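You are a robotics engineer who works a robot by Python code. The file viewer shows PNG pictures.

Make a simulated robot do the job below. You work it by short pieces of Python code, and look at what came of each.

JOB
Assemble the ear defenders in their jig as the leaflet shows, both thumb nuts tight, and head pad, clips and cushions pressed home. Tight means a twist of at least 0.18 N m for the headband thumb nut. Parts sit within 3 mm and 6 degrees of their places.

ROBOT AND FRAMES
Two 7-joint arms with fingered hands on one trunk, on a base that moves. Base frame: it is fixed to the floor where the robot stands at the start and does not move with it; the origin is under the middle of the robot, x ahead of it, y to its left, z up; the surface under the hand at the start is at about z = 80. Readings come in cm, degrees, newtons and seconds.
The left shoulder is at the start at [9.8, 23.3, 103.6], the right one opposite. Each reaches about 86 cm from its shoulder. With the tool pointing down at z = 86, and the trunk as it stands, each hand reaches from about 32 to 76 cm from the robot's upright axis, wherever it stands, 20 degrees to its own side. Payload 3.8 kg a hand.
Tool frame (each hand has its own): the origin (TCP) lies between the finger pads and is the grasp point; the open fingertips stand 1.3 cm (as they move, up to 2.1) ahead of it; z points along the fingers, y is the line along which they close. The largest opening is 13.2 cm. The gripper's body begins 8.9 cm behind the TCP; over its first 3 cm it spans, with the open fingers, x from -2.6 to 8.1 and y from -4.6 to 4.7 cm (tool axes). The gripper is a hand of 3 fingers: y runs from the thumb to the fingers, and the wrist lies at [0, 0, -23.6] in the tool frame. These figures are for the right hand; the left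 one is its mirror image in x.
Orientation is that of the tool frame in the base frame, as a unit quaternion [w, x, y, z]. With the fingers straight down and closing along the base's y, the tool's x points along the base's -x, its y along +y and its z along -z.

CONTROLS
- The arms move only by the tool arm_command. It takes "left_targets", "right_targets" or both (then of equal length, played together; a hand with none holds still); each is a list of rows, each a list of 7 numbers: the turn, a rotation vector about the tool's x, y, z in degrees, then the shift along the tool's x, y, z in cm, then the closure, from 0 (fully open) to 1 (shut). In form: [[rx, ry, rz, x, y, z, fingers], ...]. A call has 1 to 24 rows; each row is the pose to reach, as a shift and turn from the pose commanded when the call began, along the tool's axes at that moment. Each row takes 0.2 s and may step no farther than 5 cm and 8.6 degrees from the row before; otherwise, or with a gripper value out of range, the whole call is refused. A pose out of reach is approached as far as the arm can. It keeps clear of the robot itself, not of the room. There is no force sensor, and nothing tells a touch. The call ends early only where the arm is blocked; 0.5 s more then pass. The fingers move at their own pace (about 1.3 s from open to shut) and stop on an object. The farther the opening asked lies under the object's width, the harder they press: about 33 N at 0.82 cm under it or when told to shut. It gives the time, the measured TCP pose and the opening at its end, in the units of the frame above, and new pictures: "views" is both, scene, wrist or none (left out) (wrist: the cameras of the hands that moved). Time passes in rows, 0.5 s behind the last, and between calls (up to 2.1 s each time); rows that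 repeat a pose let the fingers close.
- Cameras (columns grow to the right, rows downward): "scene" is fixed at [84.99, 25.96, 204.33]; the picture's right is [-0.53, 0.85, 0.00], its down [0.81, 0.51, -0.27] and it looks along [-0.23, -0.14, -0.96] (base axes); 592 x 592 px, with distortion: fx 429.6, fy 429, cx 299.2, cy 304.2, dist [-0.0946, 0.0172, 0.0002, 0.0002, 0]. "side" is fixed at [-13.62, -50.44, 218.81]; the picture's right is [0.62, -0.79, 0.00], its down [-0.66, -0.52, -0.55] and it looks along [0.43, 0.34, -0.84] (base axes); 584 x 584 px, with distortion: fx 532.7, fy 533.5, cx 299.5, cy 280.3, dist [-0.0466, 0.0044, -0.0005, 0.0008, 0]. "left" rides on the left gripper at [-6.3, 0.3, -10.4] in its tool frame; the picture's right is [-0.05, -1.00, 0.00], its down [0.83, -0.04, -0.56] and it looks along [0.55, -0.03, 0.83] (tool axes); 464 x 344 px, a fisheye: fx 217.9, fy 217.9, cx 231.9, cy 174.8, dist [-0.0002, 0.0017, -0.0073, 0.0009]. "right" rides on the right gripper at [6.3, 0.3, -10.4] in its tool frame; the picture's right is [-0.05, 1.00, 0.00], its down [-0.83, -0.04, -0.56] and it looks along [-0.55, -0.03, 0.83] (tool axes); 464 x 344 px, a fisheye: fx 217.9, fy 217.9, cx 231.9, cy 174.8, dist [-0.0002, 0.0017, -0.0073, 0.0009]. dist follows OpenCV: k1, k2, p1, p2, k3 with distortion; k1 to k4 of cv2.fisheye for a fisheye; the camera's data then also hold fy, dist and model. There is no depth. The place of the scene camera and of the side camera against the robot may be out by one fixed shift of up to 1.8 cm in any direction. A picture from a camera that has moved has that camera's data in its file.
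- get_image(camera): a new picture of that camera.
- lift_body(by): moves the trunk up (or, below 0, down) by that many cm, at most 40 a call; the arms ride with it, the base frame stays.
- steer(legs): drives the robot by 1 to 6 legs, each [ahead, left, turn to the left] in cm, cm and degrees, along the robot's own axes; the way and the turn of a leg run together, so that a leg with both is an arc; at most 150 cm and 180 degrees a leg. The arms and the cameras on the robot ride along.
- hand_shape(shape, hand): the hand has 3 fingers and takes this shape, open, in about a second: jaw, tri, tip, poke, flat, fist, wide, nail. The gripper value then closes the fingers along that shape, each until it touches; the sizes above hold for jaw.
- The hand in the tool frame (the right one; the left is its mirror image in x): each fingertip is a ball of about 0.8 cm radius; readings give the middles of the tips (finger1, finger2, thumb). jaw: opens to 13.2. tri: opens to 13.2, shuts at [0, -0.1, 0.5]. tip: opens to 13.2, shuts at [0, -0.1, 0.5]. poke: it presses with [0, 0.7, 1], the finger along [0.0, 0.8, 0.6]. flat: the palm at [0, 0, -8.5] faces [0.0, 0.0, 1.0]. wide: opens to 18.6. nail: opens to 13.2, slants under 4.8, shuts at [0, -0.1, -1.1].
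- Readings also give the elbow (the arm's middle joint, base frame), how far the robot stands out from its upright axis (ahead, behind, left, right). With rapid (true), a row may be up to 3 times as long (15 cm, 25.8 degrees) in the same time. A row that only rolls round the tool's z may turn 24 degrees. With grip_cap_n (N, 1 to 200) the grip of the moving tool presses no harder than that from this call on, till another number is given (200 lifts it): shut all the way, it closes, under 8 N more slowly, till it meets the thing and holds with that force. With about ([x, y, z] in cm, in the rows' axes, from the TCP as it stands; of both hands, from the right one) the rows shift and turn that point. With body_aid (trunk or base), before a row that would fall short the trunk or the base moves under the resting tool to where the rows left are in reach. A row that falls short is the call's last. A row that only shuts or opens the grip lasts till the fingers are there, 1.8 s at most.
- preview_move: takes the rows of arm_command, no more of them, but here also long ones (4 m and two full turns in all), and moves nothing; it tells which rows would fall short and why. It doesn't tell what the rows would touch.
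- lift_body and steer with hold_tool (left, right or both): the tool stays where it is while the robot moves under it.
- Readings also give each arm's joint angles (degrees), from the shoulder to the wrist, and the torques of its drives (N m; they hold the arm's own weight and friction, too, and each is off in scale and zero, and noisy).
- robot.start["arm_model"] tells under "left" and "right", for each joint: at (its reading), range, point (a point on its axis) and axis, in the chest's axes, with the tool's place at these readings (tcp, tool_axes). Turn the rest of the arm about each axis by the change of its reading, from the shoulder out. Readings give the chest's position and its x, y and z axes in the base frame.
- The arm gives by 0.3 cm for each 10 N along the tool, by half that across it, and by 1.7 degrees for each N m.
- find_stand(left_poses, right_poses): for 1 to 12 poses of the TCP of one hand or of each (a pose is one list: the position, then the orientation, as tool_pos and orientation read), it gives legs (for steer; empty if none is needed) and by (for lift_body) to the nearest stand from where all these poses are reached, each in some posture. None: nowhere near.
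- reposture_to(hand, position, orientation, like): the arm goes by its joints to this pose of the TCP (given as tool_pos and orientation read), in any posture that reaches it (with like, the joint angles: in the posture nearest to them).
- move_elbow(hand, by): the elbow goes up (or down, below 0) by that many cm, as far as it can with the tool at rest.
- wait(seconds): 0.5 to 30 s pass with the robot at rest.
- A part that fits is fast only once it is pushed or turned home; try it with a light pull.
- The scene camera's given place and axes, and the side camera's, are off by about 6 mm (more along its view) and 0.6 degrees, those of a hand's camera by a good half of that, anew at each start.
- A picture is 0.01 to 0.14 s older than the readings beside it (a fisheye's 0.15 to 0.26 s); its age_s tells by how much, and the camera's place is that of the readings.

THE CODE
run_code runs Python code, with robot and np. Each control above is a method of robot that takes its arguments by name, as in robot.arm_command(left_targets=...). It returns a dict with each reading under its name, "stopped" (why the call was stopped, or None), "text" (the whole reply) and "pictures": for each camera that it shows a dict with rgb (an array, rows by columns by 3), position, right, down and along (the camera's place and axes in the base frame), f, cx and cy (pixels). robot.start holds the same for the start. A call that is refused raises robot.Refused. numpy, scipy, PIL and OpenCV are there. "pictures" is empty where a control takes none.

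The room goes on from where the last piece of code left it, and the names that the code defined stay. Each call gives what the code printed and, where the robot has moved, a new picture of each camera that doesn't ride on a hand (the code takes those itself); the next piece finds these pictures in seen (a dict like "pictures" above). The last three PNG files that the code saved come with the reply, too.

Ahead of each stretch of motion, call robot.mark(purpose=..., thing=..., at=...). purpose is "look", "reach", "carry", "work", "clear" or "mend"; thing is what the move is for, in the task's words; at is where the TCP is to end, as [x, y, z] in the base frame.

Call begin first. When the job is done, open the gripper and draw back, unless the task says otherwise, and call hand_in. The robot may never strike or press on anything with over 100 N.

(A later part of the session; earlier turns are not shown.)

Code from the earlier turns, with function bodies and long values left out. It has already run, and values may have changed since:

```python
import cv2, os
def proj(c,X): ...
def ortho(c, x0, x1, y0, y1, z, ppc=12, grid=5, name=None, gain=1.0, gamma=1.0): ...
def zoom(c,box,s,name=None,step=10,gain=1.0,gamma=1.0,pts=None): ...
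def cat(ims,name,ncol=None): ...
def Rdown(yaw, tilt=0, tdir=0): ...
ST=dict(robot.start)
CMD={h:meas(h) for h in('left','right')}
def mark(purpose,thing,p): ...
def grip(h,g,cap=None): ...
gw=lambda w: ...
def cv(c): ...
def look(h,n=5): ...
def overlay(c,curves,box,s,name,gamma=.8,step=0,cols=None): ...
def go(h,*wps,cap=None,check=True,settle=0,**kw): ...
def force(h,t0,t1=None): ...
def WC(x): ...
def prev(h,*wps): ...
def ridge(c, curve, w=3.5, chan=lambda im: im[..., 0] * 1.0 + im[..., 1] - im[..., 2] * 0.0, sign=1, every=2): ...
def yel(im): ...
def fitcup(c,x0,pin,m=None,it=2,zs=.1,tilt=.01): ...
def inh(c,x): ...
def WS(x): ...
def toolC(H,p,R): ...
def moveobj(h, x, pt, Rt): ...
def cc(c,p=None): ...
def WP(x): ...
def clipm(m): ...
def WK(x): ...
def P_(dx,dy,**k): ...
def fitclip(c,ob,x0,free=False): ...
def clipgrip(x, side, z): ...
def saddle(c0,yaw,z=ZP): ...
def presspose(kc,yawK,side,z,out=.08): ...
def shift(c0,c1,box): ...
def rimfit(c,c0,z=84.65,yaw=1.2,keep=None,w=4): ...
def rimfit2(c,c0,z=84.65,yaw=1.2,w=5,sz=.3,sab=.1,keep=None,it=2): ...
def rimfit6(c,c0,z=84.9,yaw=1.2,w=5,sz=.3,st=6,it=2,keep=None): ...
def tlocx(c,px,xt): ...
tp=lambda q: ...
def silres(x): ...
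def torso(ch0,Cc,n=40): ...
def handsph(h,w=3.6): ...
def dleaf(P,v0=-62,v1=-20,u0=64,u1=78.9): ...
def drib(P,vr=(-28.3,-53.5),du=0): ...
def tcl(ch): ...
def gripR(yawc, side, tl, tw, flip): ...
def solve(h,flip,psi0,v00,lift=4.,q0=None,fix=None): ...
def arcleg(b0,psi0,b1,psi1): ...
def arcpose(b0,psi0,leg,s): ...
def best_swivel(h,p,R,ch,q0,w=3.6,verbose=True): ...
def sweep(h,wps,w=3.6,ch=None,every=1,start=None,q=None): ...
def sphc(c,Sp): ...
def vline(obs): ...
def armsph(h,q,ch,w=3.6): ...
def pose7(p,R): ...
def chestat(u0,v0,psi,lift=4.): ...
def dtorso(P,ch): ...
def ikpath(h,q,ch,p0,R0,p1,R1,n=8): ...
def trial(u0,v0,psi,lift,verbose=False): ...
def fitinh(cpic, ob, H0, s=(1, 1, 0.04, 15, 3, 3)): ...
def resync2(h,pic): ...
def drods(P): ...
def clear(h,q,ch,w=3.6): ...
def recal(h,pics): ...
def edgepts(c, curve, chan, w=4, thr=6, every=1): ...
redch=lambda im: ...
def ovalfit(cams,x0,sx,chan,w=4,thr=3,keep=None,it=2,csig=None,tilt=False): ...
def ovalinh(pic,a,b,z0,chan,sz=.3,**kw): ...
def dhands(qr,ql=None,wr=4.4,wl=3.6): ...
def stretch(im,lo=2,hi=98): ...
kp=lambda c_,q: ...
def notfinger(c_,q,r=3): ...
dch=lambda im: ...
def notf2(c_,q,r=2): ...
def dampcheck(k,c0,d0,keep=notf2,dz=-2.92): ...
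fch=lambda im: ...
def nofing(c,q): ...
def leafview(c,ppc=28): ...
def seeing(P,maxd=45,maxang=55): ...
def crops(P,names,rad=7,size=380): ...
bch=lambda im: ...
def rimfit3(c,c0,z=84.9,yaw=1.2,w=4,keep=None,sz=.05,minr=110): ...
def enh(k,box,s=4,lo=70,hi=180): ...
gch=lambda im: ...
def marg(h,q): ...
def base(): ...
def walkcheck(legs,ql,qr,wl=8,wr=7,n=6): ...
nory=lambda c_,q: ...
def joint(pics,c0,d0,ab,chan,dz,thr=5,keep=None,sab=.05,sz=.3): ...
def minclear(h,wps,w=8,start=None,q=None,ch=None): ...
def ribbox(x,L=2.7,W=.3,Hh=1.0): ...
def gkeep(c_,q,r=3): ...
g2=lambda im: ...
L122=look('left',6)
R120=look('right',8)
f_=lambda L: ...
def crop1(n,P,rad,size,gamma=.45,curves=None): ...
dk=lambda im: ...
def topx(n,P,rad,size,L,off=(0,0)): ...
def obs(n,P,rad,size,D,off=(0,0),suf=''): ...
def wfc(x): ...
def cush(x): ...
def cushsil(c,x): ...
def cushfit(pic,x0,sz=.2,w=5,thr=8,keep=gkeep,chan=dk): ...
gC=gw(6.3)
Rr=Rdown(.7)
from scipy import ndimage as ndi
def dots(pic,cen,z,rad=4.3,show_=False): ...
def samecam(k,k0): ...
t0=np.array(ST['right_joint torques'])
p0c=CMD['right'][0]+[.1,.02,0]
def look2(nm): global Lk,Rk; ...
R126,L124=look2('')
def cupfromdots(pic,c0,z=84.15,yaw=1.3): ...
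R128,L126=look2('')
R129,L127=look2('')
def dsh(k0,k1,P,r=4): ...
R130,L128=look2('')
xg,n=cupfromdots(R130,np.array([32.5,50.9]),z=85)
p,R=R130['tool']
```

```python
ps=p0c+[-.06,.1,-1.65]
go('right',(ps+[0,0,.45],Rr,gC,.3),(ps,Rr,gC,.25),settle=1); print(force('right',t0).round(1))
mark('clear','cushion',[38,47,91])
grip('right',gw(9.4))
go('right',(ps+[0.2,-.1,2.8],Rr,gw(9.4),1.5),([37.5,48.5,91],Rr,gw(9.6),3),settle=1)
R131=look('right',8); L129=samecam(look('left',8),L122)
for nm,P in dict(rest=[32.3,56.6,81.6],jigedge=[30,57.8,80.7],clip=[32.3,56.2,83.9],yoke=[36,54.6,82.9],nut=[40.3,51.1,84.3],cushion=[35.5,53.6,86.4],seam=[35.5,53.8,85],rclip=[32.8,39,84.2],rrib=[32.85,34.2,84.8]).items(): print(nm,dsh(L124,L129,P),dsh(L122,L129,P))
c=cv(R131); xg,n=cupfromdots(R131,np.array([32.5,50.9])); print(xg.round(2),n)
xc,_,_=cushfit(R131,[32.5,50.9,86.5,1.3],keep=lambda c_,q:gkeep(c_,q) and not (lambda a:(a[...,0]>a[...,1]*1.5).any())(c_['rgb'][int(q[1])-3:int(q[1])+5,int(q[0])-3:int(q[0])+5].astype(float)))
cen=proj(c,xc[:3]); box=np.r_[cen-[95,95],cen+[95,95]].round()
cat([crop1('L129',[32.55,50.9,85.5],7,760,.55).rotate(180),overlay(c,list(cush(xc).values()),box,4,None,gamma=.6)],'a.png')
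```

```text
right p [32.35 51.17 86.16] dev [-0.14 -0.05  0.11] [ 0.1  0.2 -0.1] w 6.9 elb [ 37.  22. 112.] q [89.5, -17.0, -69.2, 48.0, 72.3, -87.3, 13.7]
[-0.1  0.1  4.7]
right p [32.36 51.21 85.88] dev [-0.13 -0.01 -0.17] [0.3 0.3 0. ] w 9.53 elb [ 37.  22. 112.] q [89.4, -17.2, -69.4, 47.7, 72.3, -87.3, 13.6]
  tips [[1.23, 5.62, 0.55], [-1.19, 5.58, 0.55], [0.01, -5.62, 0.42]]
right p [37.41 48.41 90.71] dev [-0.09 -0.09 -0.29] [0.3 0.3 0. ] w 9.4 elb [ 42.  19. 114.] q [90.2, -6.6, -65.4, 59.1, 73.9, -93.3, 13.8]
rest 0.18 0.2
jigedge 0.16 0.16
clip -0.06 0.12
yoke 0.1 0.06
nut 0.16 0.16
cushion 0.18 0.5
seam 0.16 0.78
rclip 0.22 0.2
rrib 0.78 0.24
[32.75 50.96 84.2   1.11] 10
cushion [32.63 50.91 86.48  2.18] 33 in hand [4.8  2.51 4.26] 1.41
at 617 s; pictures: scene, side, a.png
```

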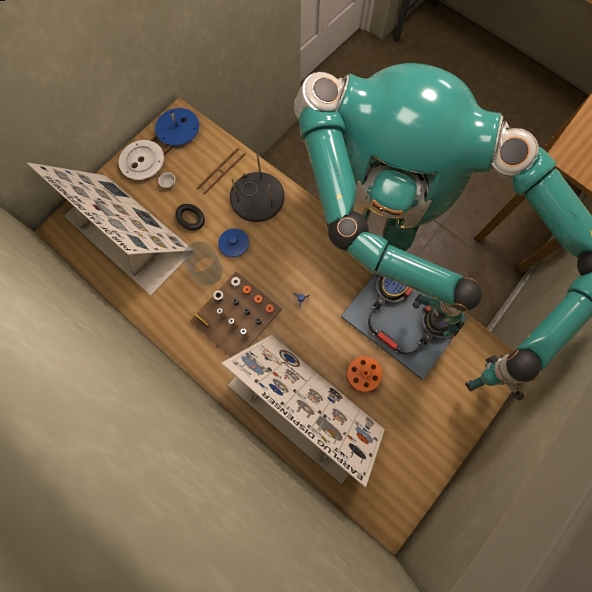

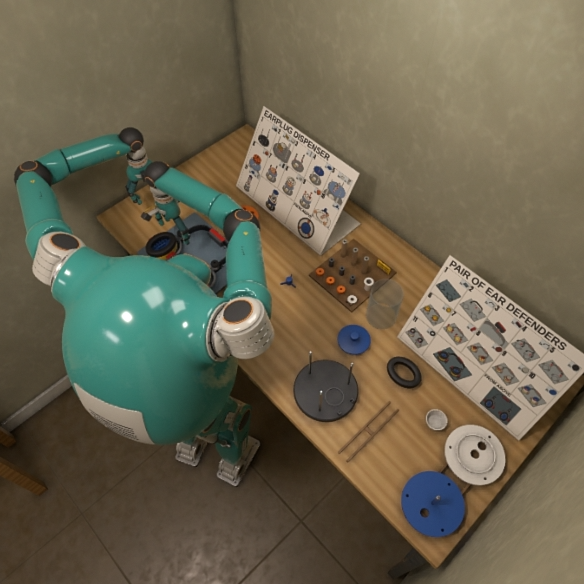

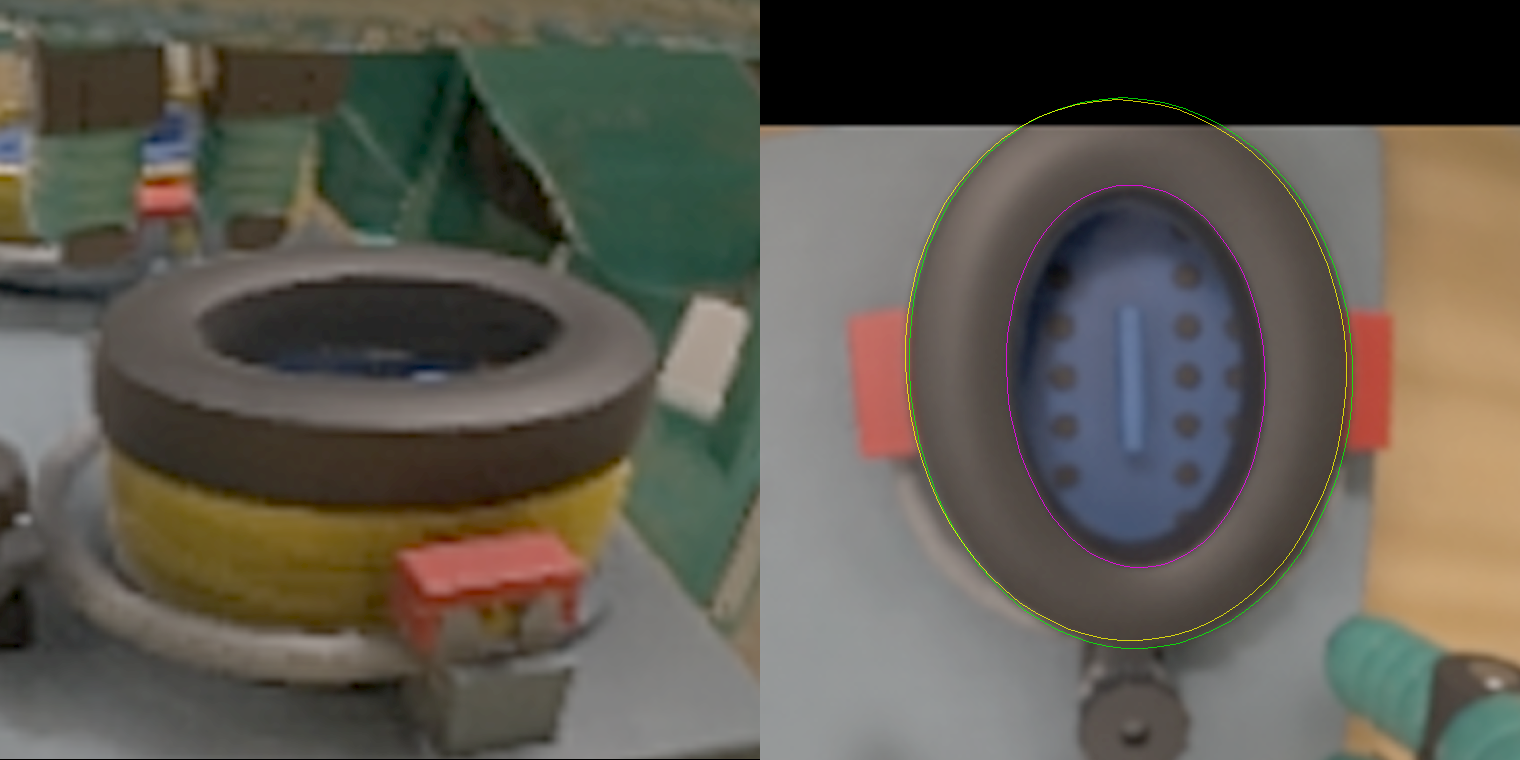

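```python
def vedge(pic,u,v0,z,chan,w=.6,du=(-.8,-.4,0,.4,.8),sg=1):
    c=cv(pic); im=chan(c['rgb'].astype(np.float32)).astype(np.float32); s=np.arange(-w,w,.02); out=[]
    for d in du:
        P=np.array([u+d,v0,z])+np.outer(s,[0,1,0])+[0,d*np.tan(np.radians(1.2)),0]; uv=proj(c,P).astype(np.float32)
        v=cv2.remap(im,uv[None,:,0],uv[None,:,1],cv2.INTER_CUBIC)[0]; g=ndi.gaussian_filter1d(v,2,order=1)*sg; out.append(v0+s[g.argmax()])
    return float(np.median(out))
rc=lambda im:im[...,0]-im[...,1]; wc=lambda im:im[...,0]-im[...,2]
for n in ('R98','R92','L121','R131'):
    k=globals()[n]
    e=vedge(k,29,57.6,81.17,wc,w=.9); a=vedge(k,32.4,56.3,84.5,rc,sg=-1); b=vedge(k,32.6,45.7,84.5,rc,sg=1)
    print(n,'jig edge',round(e,2),'clips',round(a,2),round(b,2),'mid',round((a+b)/2,2),'width',round(a-b,2),'edge-mid',round(e+.07-(a+b)/2,2))
k=R120; e=vedge(k,29,27.3,81.17,wc,w=.9,sg=-1); a=vedge(k,32.8,39.4,84.5,rc,sg=-1); b=vedge(k,33,28.8,84.5,rc,sg=1); print('right',e,a,b,(a+b)/2,a-b,(a+b)/2-e-.08)
cat([ortho(cv(globals()[n]),26,44,43,60,81.17,ppc=36,grid=1,gamma=.6) for n in ('R98','R131')],'a.png')
```

```text
R98 jig edge 57.24 clips 56.08 45.58 mid 50.83 width 10.5 edge-mid 6.48
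R92 jig edge 57.56 clips 56.36 45.84 mid 51.1 width 10.52 edge-mid 6.53
L121 jig edge 57.48 clips 56.3 45.74 mid 51.02 width 10.56 edge-mid 6.53
R131 jig edge 57.4 clips 56.28 45.82 mid 51.05 width 10.46 edge-mid 6.42
right 27.580000000000002 39.3 28.8 34.05 10.499999999999996 6.389999999999995
at 617 s; pictures: a.png
```

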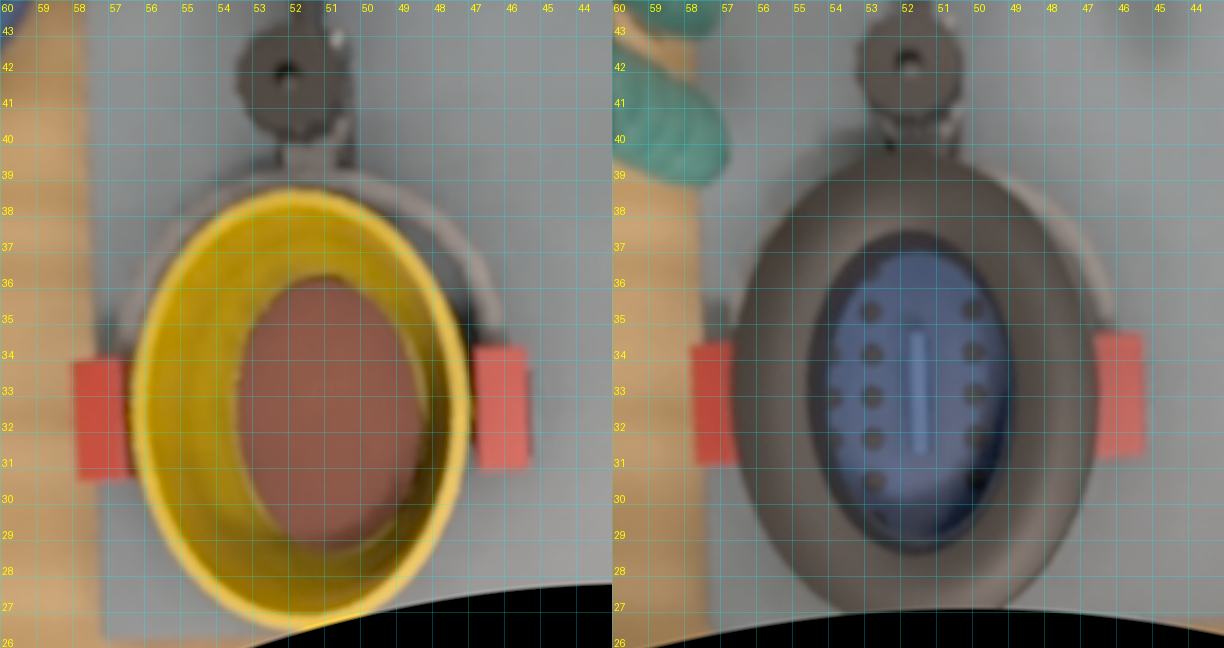

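```python
gO=gw(9.2); pC2=np.array([56.75,-28.9,81.85])
for yw in (-88.2,91.8):
    wps=[([46,25,92],Rdown(yw*.15),gO),([52,0,93],Rdown(yw*.45),gO),([55,-20,93],Rdown(yw*.9),gO),([56,-28,90],Rdown(yw),gO,3),([56.5,-28.9,85.5],Rdown(yw),gO,1.5)]
    minclear('right',wps+[(pC2,Rdown(yw),gO)],w=9.2); print(prev('right',*wps,(pC2,Rdown(yw),gO)))
wps=[([46,25,92],Rdown(-13),gO),([52,0,93],Rdown(-40),gO),([55,-20,93],Rdown(-80),gO),([56,-28,90],Rdown(-88.2),gO,3),([56.5,-28.9,85.5],Rdown(-88.2),gO,1.5)]
_=sweep('right',wps+[(pC2,Rdown(-88.2),gO)],w=9.2,every=2)
```

```text
{'leaf1': (1.1, [57.0, -29.0, 82.0]), 'rods': (1.3, [54.0, -15.0, 93.0])} ikerr 0.0 q [ 26. 109. -66. 103. 104. -42.  22.]
every row is in reach
{'leaf1': (1.2, [57.0, -29.0, 82.0]), 'rods': (2.3, [54.0, -12.0, 93.0])} ikerr 0.0 q [  35.  109.  -76.  103.  104.  -42. -158.]
every row is in reach
[38.3 46.5 91.1] [ 88.  -2. -65.  66.  74. -94.  17.] 0.0 el [ 44.  17. 113.] {'leaf1': 45.0, 'leaf2': 29.5, 'rods': 22.1, 'wall': 42.2, 'side': 27.5, 'torso': 16.6}
[41.3 39.2 91.4] [ 82.  12. -65.  87.  74. -98.  26.] 0.0 el [ 49.  11. 112.] {'leaf1': 36.7, 'leaf2': 25.9, 'rods': 19.6, 'wall': 37.3, 'side': 34.8, 'torso': 16.6}
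[43.9 31.8 91.7] [  77.   24.  -63.  102.   75. -100.   31.] 0.0 el [ 52.   3. 111.] {'leaf1': 29.5, 'leaf2': 23.9, 'rods': 17.2, 'wall': 34.2, 'side': 42.2, 'torso': 14.4}
[46.2 24.3 92. ] [  72.   37.  -60.  114.   77. -101.   34.] 0.0 el [ 54.  -4. 111.] {'leaf1': 23.6, 'leaf2': 21.7, 'rods': 15.4, 'wall': 32.7, 'side': 49.7, 'torso': 13.4}
[48.3 16.7 92.4] [  66.   50.  -55.  123.   79. -100.   38.] 0.0 el [ 53. -12. 111.] {'leaf1': 19.7, 'leaf2': 19.5, 'rods': 14.8, 'wall': 32.9, 'side': 49.8, 'torso': 13.8}
[50.1  9.  92.8] [ 59.  65. -50. 130.  82. -97.  38.] 0.0 el [ 51. -21. 113.] {'leaf1': 20.8, 'leaf2': 17.7, 'rods': 14.7, 'wall': 35.1, 'side': 41.5, 'torso': 15.5}
[51.8  1.3 93. ] [ 50.  81. -45. 132.  86. -89.  34.] 0.0 el [ 47. -28. 117.] {'leaf1': 24.4, 'leaf2': 19.0, 'rods': 11.0, 'wall': 34.5, 'side': 34.1, 'torso': 18.3}
[53.1 -6.7 93. ] [ 40.  99. -43. 131.  91. -76.  33.] 0.0 el [ 41. -33. 124.] {'leaf1': 18.2, 'leaf2': 23.2, 'rods': 5.7, 'wall': 32.2, 'side': 29.3, 'torso': 22.5}
[ 54.3 -14.8  93. ] [ 35. 114. -49. 126.  99. -61.  30.] 0.0 el [ 36. -34. 130.] {'leaf1': 10.5, 'leaf2': 29.7, 'rods': 1.3, 'wall': 30.4, 'side': 28.1, 'torso': 27.7}
[ 55.2 -21.7  92.8] [ 33. 122. -57. 119. 107. -54.  26.] 0.0 el [ 33. -33. 133.] {'leaf1': 7.3, 'leaf2': 36.6, 'rods': 3.9, 'wall': 29.4, 'side': 27.8, 'torso': 32.9}
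[ 55.9 -27.6  90.5] [ 31. 121. -64. 111. 112. -49.  19.] 0.0 el [ 33. -34. 133.] {'leaf1': 5.2, 'leaf2': 40.7, 'rods': 8.1, 'wall': 28.8, 'side': 27.3, 'torso': 37.0}
[ 56.3 -28.7  88.1] [ 30. 118. -65. 108. 111. -46.  19.] 0.0 el [ 34. -34. 132.] {'leaf1': 4.7, 'leaf2': 40.9, 'rods': 9.1, 'wall': 28.5, 'side': 26.9, 'torso': 38.1}
[ 56.6 -28.9  83.9] [ 28. 112. -67. 105. 106. -44.  21.] 0.0 el [ 36. -34. 128.] {'leaf1': 2.3, 'leaf2': 40.0, 'rods': 8.1, 'wall': 28.1, 'side': 26.3, 'torso': 38.5}
at 617 s; pictures: scene, side
```

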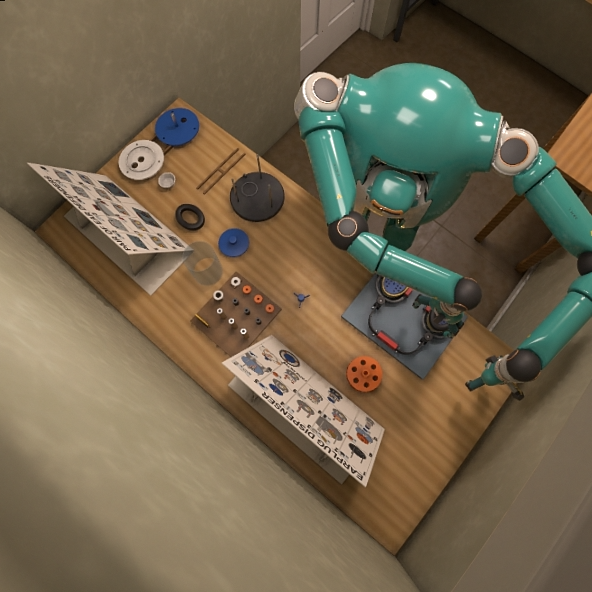

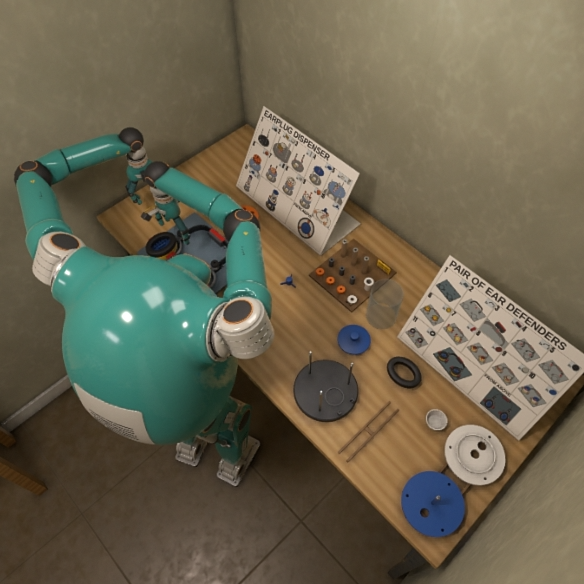

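```python
mark('reach','cushion',pC2)
Rc2=Rdown(-88.2)
wps=[([46,25,94],Rdown(-13),gO),([52,0,98.5],Rdown(-40),gO),([54,-18,98.5],Rdown(-78),gO),([55.5,-27.5,92.5],Rc2,gO,3),([56.3,-28.9,85.8],Rc2,gO,1.8)]
minclear('right',wps,w=9.2); print(prev('right',*wps))
go('right',*wps,settle=1)
R132=look('right',8); xc,H,dy=cushfit(R132,[56.8,-28.9,81.95,-88.2],w=8)
print(R132['tool'][0],R132['cmd'][0],R132['read'][0])
overlay(cv(R132),list(cush(xc).values())+[np.array([[64,v_,80.2] for v_ in np.arange(-40,-19.9,1)])],np.array([40,0,424,300]),3,'a.png',gamma=.6)
```

```text
{'leaf1': (3.5, [56.0, -29.0, 86.0]), 'rods': (5.1, [54.0, -14.0, 98.0])} ikerr 0.0 q [ 30. 115. -67. 107. 108. -45.  20.]
every row is in reach
right p [ 56.32 -28.85  86.24] dev [0.02 0.05 0.44] [-0.  -0.2 -0.3] w 9.23 elb [ 35. -34. 130.] q [32.8, 115.6, -69.8, 106.9, 108.0, -45.3, 19.3]
cushion [ 56.81 -28.81  82.29 -88.22] 73 in hand [0.22 0.35 3.89] -0.38
[ 56.46923583 -29.02394825  86.17877118] [ 56.3 -28.9  85.8] [ 56.32179635 -28.84588456  86.24      ]
at 624 s; pictures: scene, side, a.png
```

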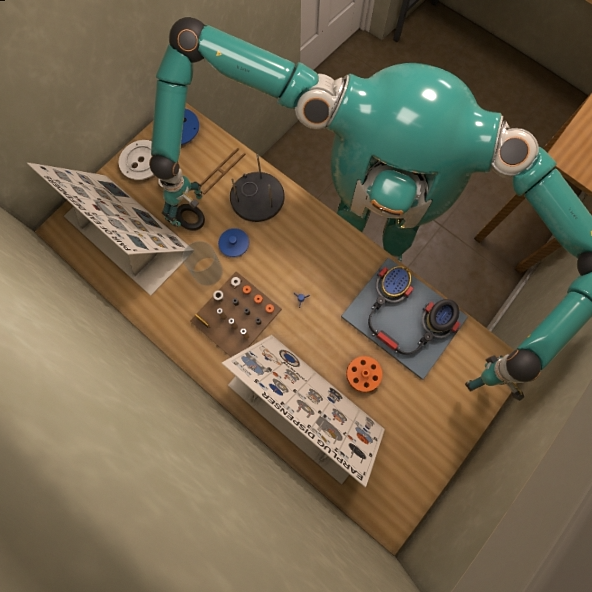

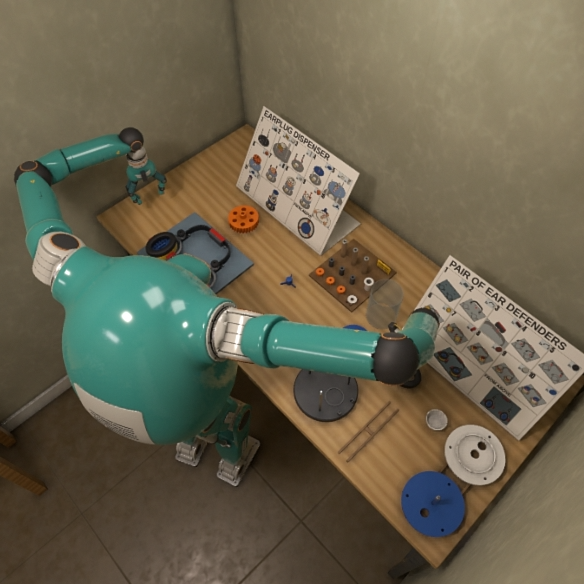

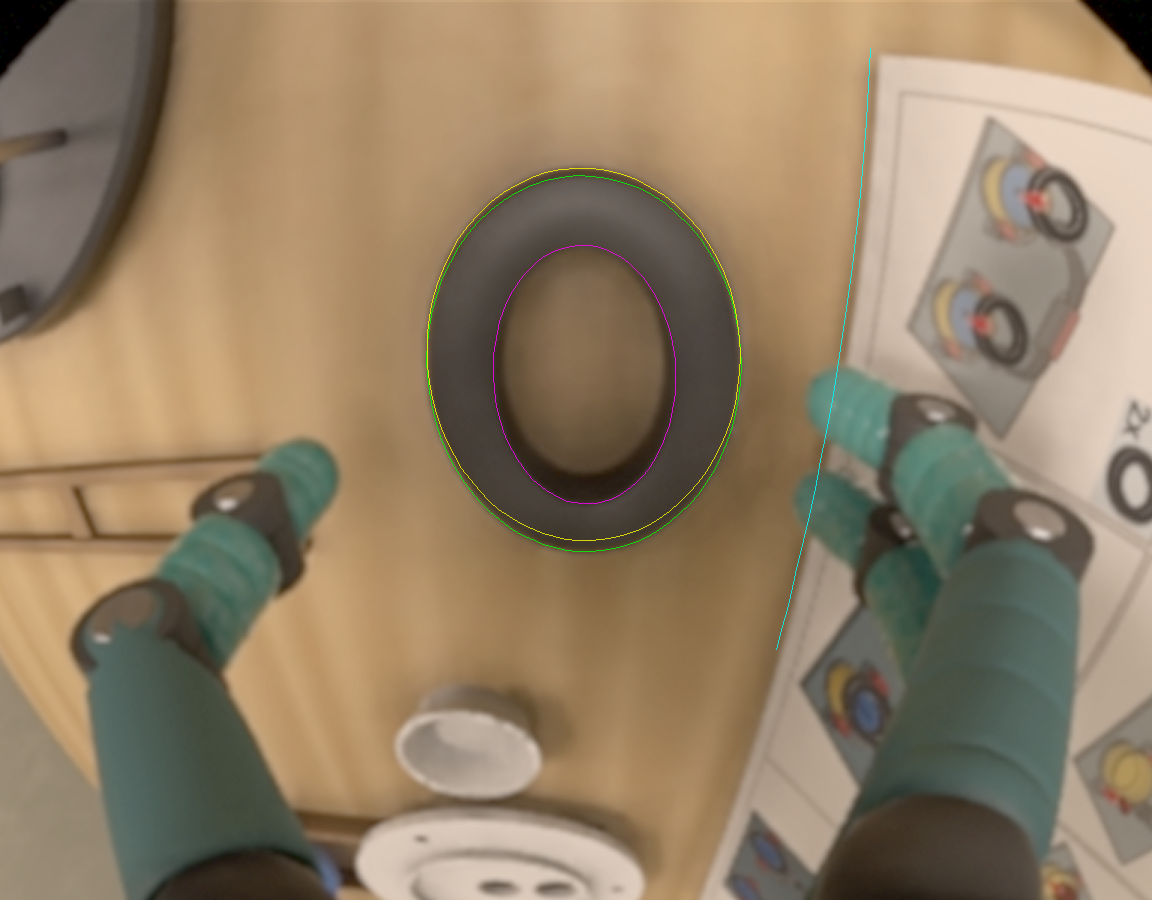

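```python
R=CMD['right'][1]; pg=CMD['right'][0]+R@(H-[-.03,.05,-.25]); Rc2=Rdown(-88.5); print(pg)
go('right',(pg+[-.05,0,1.6],Rc2,gO,1.5),(pg,Rc2,gO,.9),settle=1)
R133=look('right',6); xc,H,dy=cushfit(R133,xc)
overlay(cv(R133),list(cush(xc).values()),np.array([40,0,424,300]),3,'a.png',gamma=.6)
```

```text
[ 56.58758038 -28.64403976  81.66422629]
right p [ 56.44 -28.63  82.03] dev [-0.15  0.02  0.37] [ 0.1 -0.1 -0.2] w 9.23 elb [ 37. -34. 127.] q [30.8, 109.7, -70.7, 104.0, 103.5, -42.4, 22.7]
cushion [ 56.62 -28.77  82.07 -88.27] 73 in hand [-0.04  0.12 -0.1 ] 0.1
at 625 s; pictures: scene, side, a.png
```

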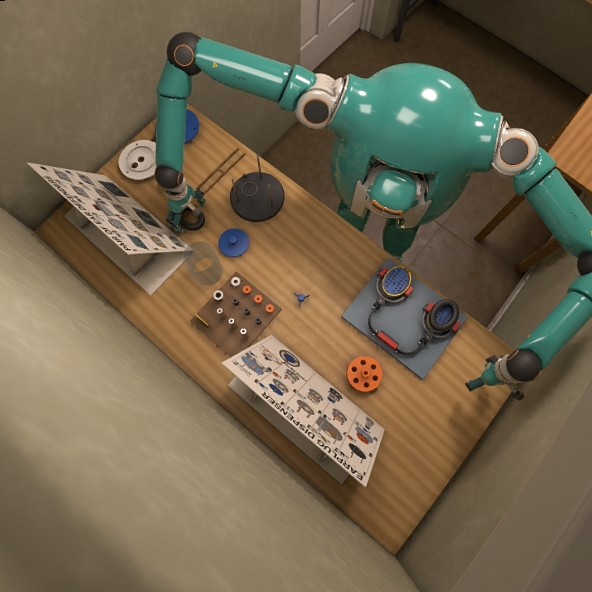

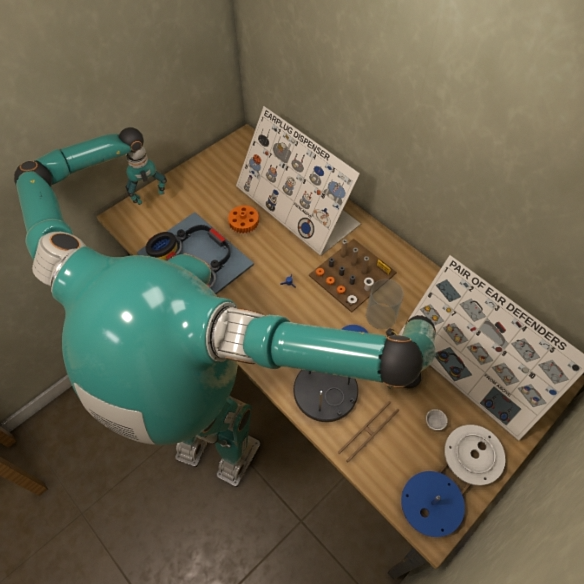

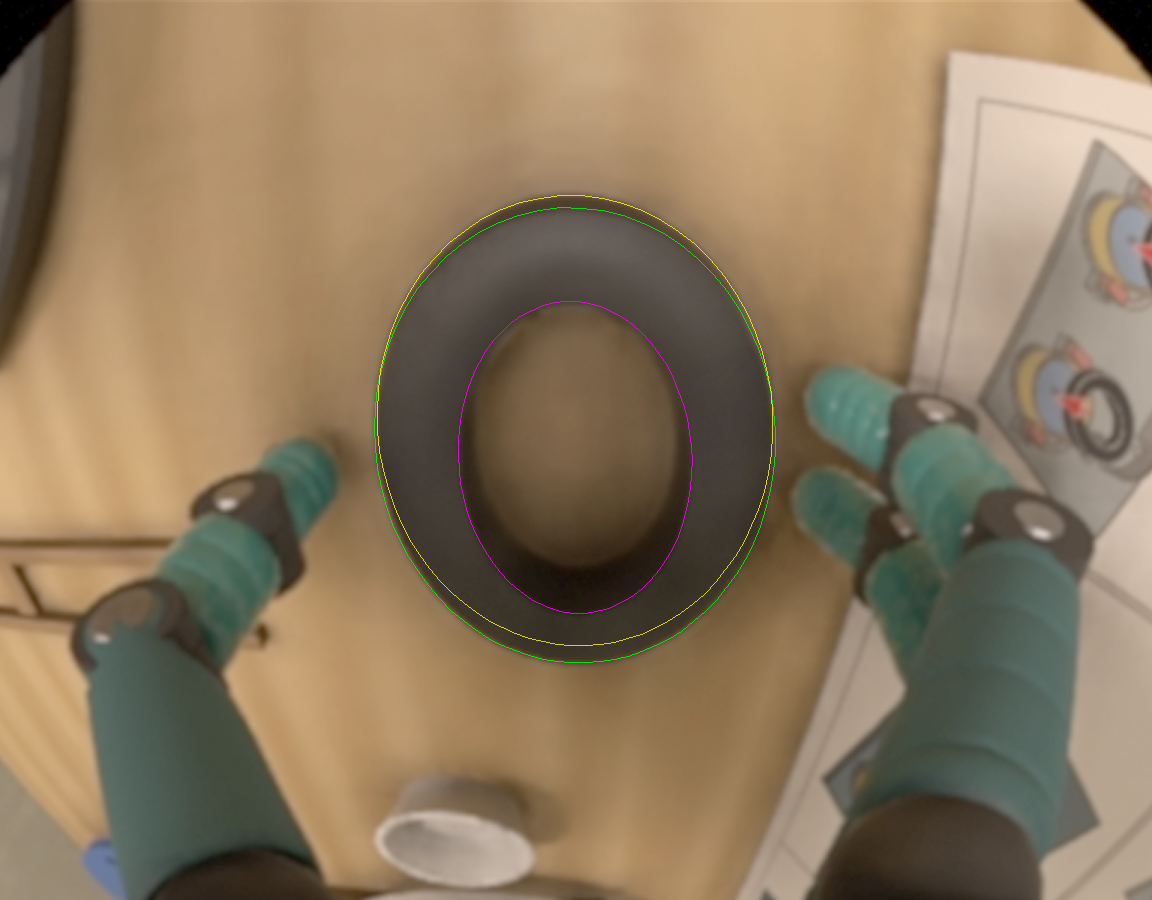

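```python
pg=pg+[.1,0,-.17]
go('right',(pg,Rc2,gO,1))
grip('right',gC,25)
mark('carry','cushion',[32.85,34.15,86.2])
go('right',(pg+[-.4,0,2.8],Rc2,gC,1.2),settle=1)
R134=look('right',8); xc,HC2,dyc2=cushfit(R134,xc+[-.4,0,2.7,0]); print(ST['right_fingertips'])
overlay(cv(R134),list(cush(xc).values()),np.array([130,40,334,240]),3.5,'a.png',gamma=.55)
Rr=Rdown(1.1-dyc2)
wps=[([55.3,-27.5,92.5],Rc2,gC,2.5),([54,-18,99],Rdown(-78),gC),([52,0,99],Rdown(-40),gC),([43,22,94],Rdown(-8),gC),([34.3,32.7,89.8],Rr,gC,3),([32.7,34.3,87.6],Rr,gC,1.5)]
minclear('right',wps,w=7.2); print(prev('right',*wps))
```

```text
right p [ 56.59 -28.61  81.84] dev [-0.1   0.04  0.35] [ 0.1 -0.1 -0.2] w 9.23 elb [ 37. -35. 127.] q [30.7, 109.4, -70.7, 103.6, 103.4, -42.3, 22.5]
right p [ 56.59 -28.6   81.86] dev [-0.1   0.05  0.37] [-0.  -0.2 -0.2] w 7.05 elb [ 37. -35. 127.] q [30.8, 109.3, -70.7, 103.6, 103.4, -42.4, 22.5]
  tips [[1.22, 4.14, 0.49], [-1.18, 4.19, 0.57], [-0.02, -4.73, 0.4]]
right p [ 56.25 -28.68  84.6 ] dev [-0.04 -0.04  0.31] [-0.  -0.2 -0.2] w 7.05 elb [ 36. -34. 129.] q [31.4, 113.6, -69.7, 106.4, 106.0, -43.8, 21.3]
cushion [ 56.09 -28.71  84.85 -87.41] 60 in hand [-0.01 -0.18 -0.33] 0.89
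[[1.22, 4.14, 0.49], [-1.18, 4.19, 0.57], [-0.02, -4.73, 0.4]]
{'leaf1': (4.5, [56.0, -29.0, 86.0]), 'rods': (6.1, [54.0, -14.0, 99.0]), 'torso': (6.7, [35.0, 32.0, 90.0])} ikerr 0.0 q [ 78.  12. -73. 105.  72. -96.  39.]
every row is in reach
at 629 s; pictures: scene, side, a.png
```

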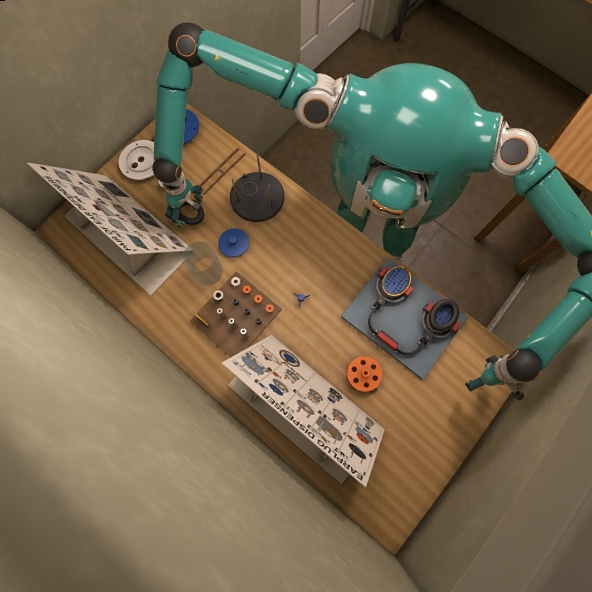

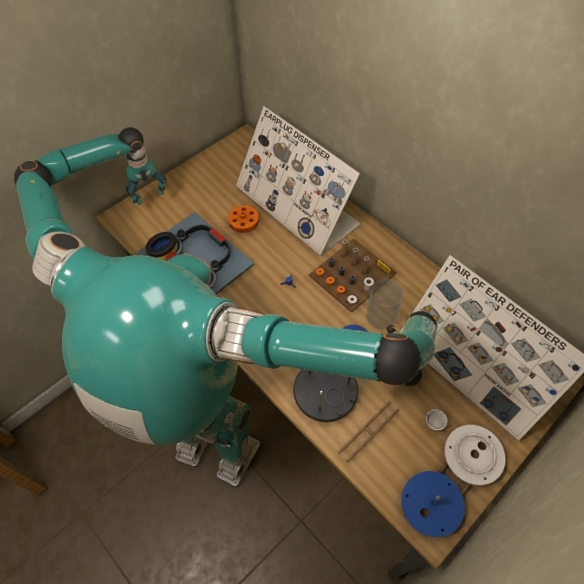

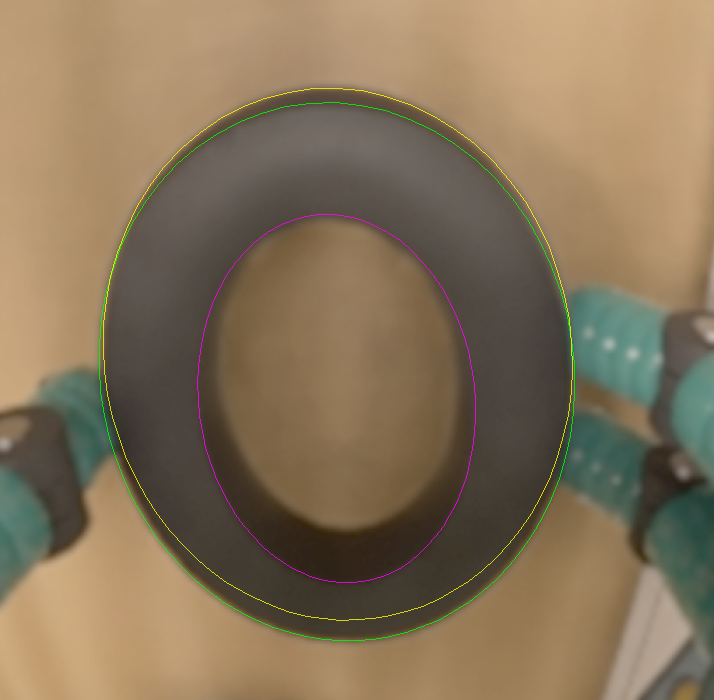

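```python
go('right',*wps,settle=1)
R135=look('right',8); L130=samecam(look('left',8),L122); c=cv(R135); p,R=R135['tool']
print(R135['tool'][0],R135['cmd'][0],R135['read'][0])
xg,n=cupfromdots(R135,np.array([32.85,34.1]),yaw=.8); print(xg.round(2),n,'grille in tool',(R.T@(xg[:3]-p)).round(2))
xc,H,dy=cushfit(R135,np.r_[p+R@HC2,1.1],sz=.05)
cat([overlay(c,list(cush(np.r_[p+R@HC2,np.degrees(np.arctan2(R[1,1],R[0,1]))-90+dyc2]).values()),np.array([130,30,334,234]),750/204,None,gamma=.55),crop1('L130',[32.85,34.2,85.5],8,750,.55).rotate(180)],'a.png')
```

```text
right p [32.6  34.26 87.7 ] dev [-0.1  -0.04  0.1 ] [0.1 0.3 0.1] w 7.01 elb [ 49.  10. 110.] q [79.0, 12.6, -73.2, 105.0, 72.8, -94.8, 38.9]
[32.65756842 34.23040391 87.59817232] [32.7 34.3 87.6] [32.59736153 34.2607125  87.7       ]
[32.68 34.01 84.33  1.45] 13 grille in tool [-0.03 -0.22  3.26]
cushion [32.69 34.06 87.88  1.1 ] 55 in hand [-0.03 -0.17 -0.29] 1.01
at 635 s; pictures: scene, side, a.png
```

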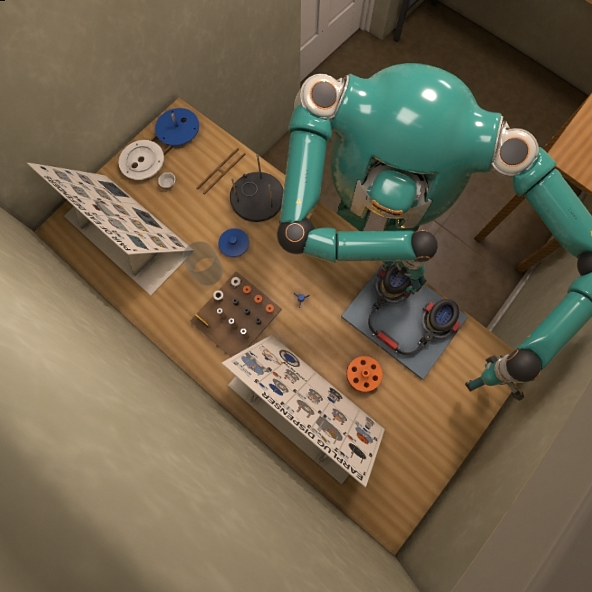

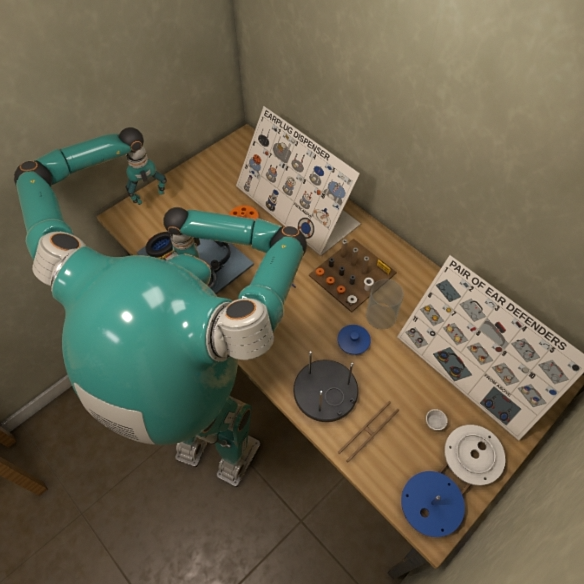

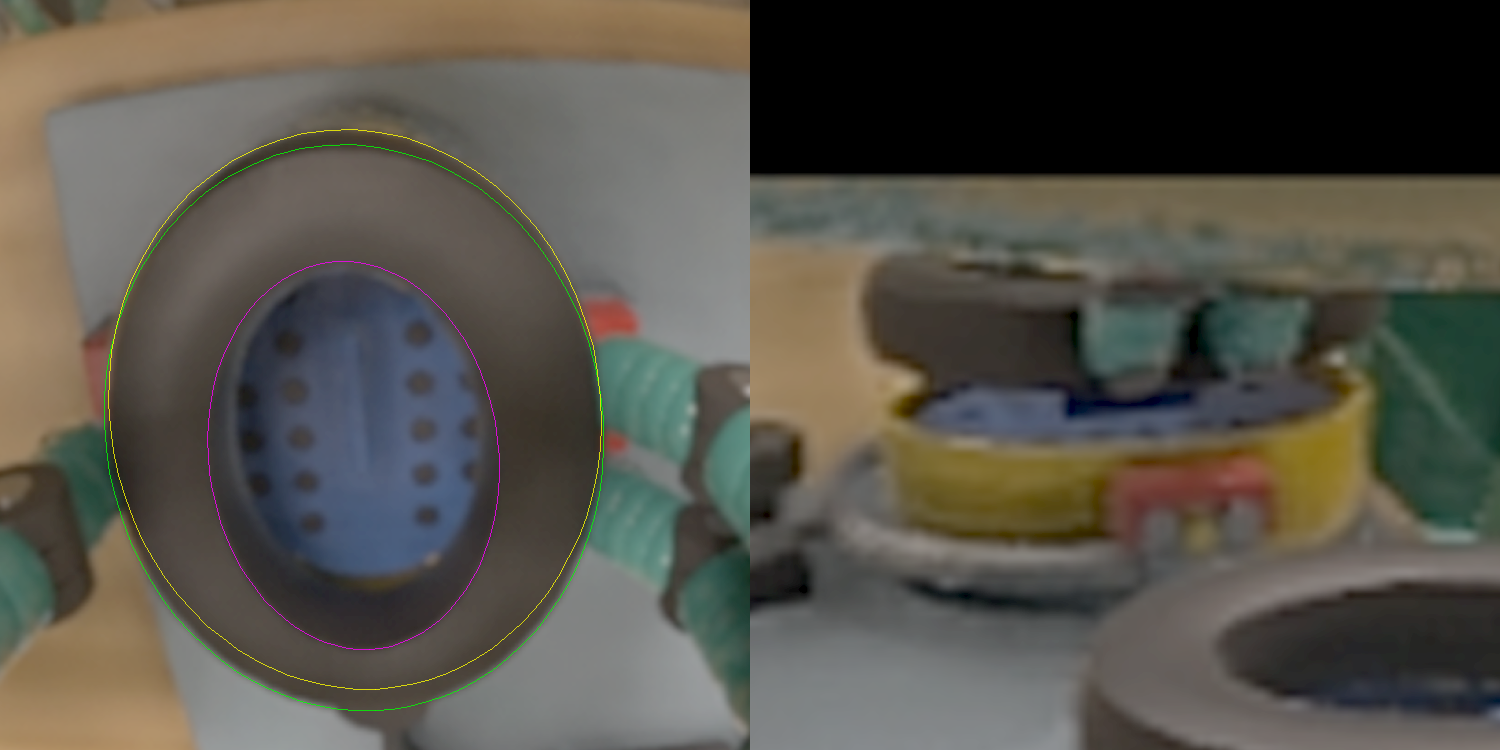

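```python
t0=np.array(ST['right_joint torques'])
p0c=CMD['right'][0]+[-.04,.05,0]
go('right',(p0c+[0,0,-1.0],Rr,gC,.6),(p0c+[0,0,-1.65],Rr,gC,.3),settle=1)
R136,L131=look2(''); p,R=R136['tool']
xg,n=cupfromdots(R136,np.array([32.75,34.05]),yaw=1); print(xg.round(2),n,'grille in tool',(R.T@(xg[:3]-p)).round(2))
cat([crop1('L131',[32.85,34.2,85.5],7,750,.55).rotate(180),zoom(R136,np.array([130,30,334,234]),750/204,None,step=0,gamma=.55)],'a.png')
```

```text
right p [32.76 34.51 86.11] dev [0.1  0.16 0.16] [0.1 0.2 0.1] w 6.99 elb [ 49.  10. 109.] q [78.7, 12.4, -75.2, 103.7, 71.9, -92.8, 38.5]
force [2.2 0.6 4.6] read [32.76 34.51 86.11] cam [32.74 34.4  86.14] [[1.22, 4.14, 0.49], [-1.15, 4.09, 0.44], [0.03, -4.72, 0.34]]
[32.79 34.08 84.24  1.77] 10 grille in tool [-0.06 -0.32  1.9 ]
at 637 s; pictures: scene, side, a.png
```

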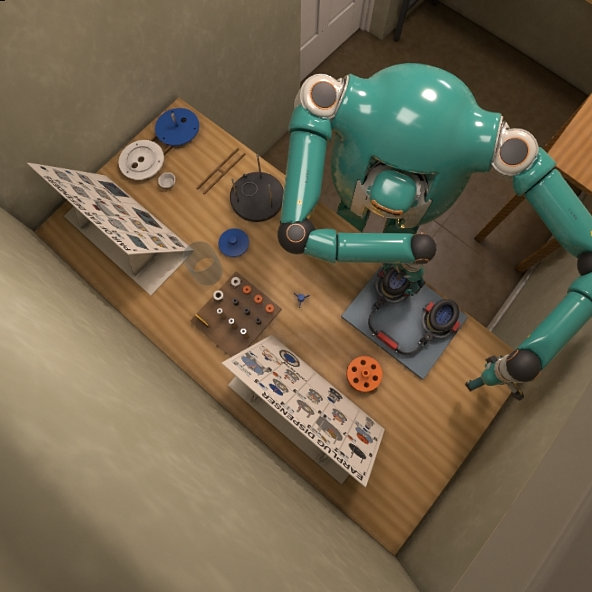

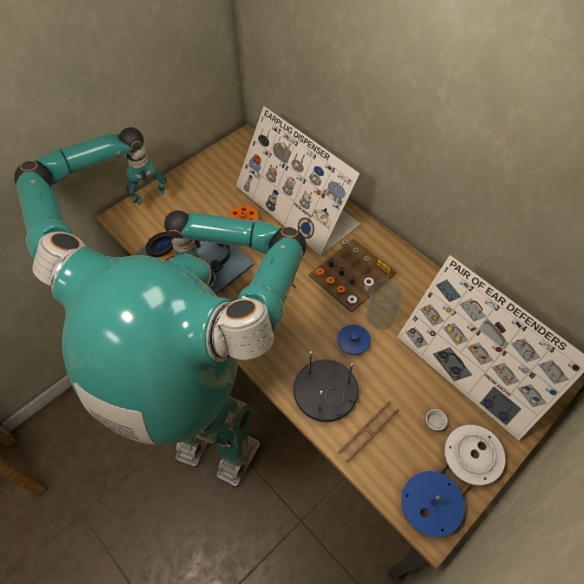

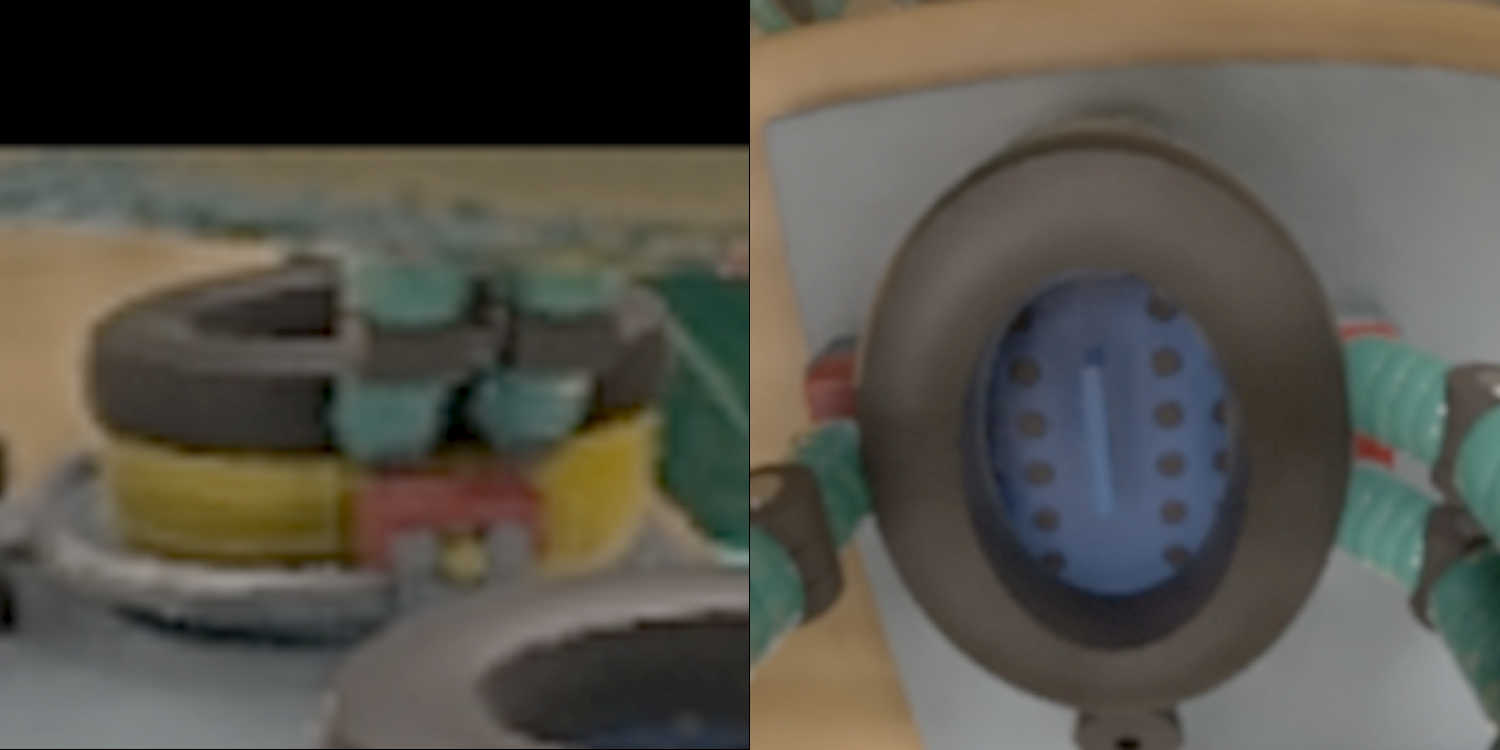

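```python
mark('work','cushion',p0c+[0,0,-1.9])
go('right',(p0c+[0,0,-3.1],Rr,gC,.35),settle=1,cap=33)
R137,L132=look2(''); p,R=R137['tool']
xg,n=cupfromdots(R137,np.array([32.75,34.05]),yaw=1); print(xg.round(2),n,'grille in tool',(R.T@(xg[:3]-p)).round(2))
cat([crop1('L132',[32.85,34.2,85.5],7,750,.55).rotate(180),zoom(R137,np.array([130,30,334,234]),750/204,None,step=0,gamma=.55)],'a.png')
```

```text
right p [32.48 34.69 85.95] dev [-0.18  0.34  1.45] [-0.3  0.1  0.1] w 6.82 elb [ 49.   9. 109.] q [78.3, 12.2, -75.4, 103.5, 71.2, -92.4, 38.4]
force [ 4.1  0.5 40. ] read [32.48 34.69 85.95] cam [32.67 34.43 85.93] [[1.2, 3.97, 0.4], [-1.21, 3.97, 0.42], [-0.01, -4.81, 0.22]]
[32.69 33.98 84.31  1.73] 10 grille in tool [-0.02 -0.46  1.62]
at 638 s; pictures: scene, side, a.png
```

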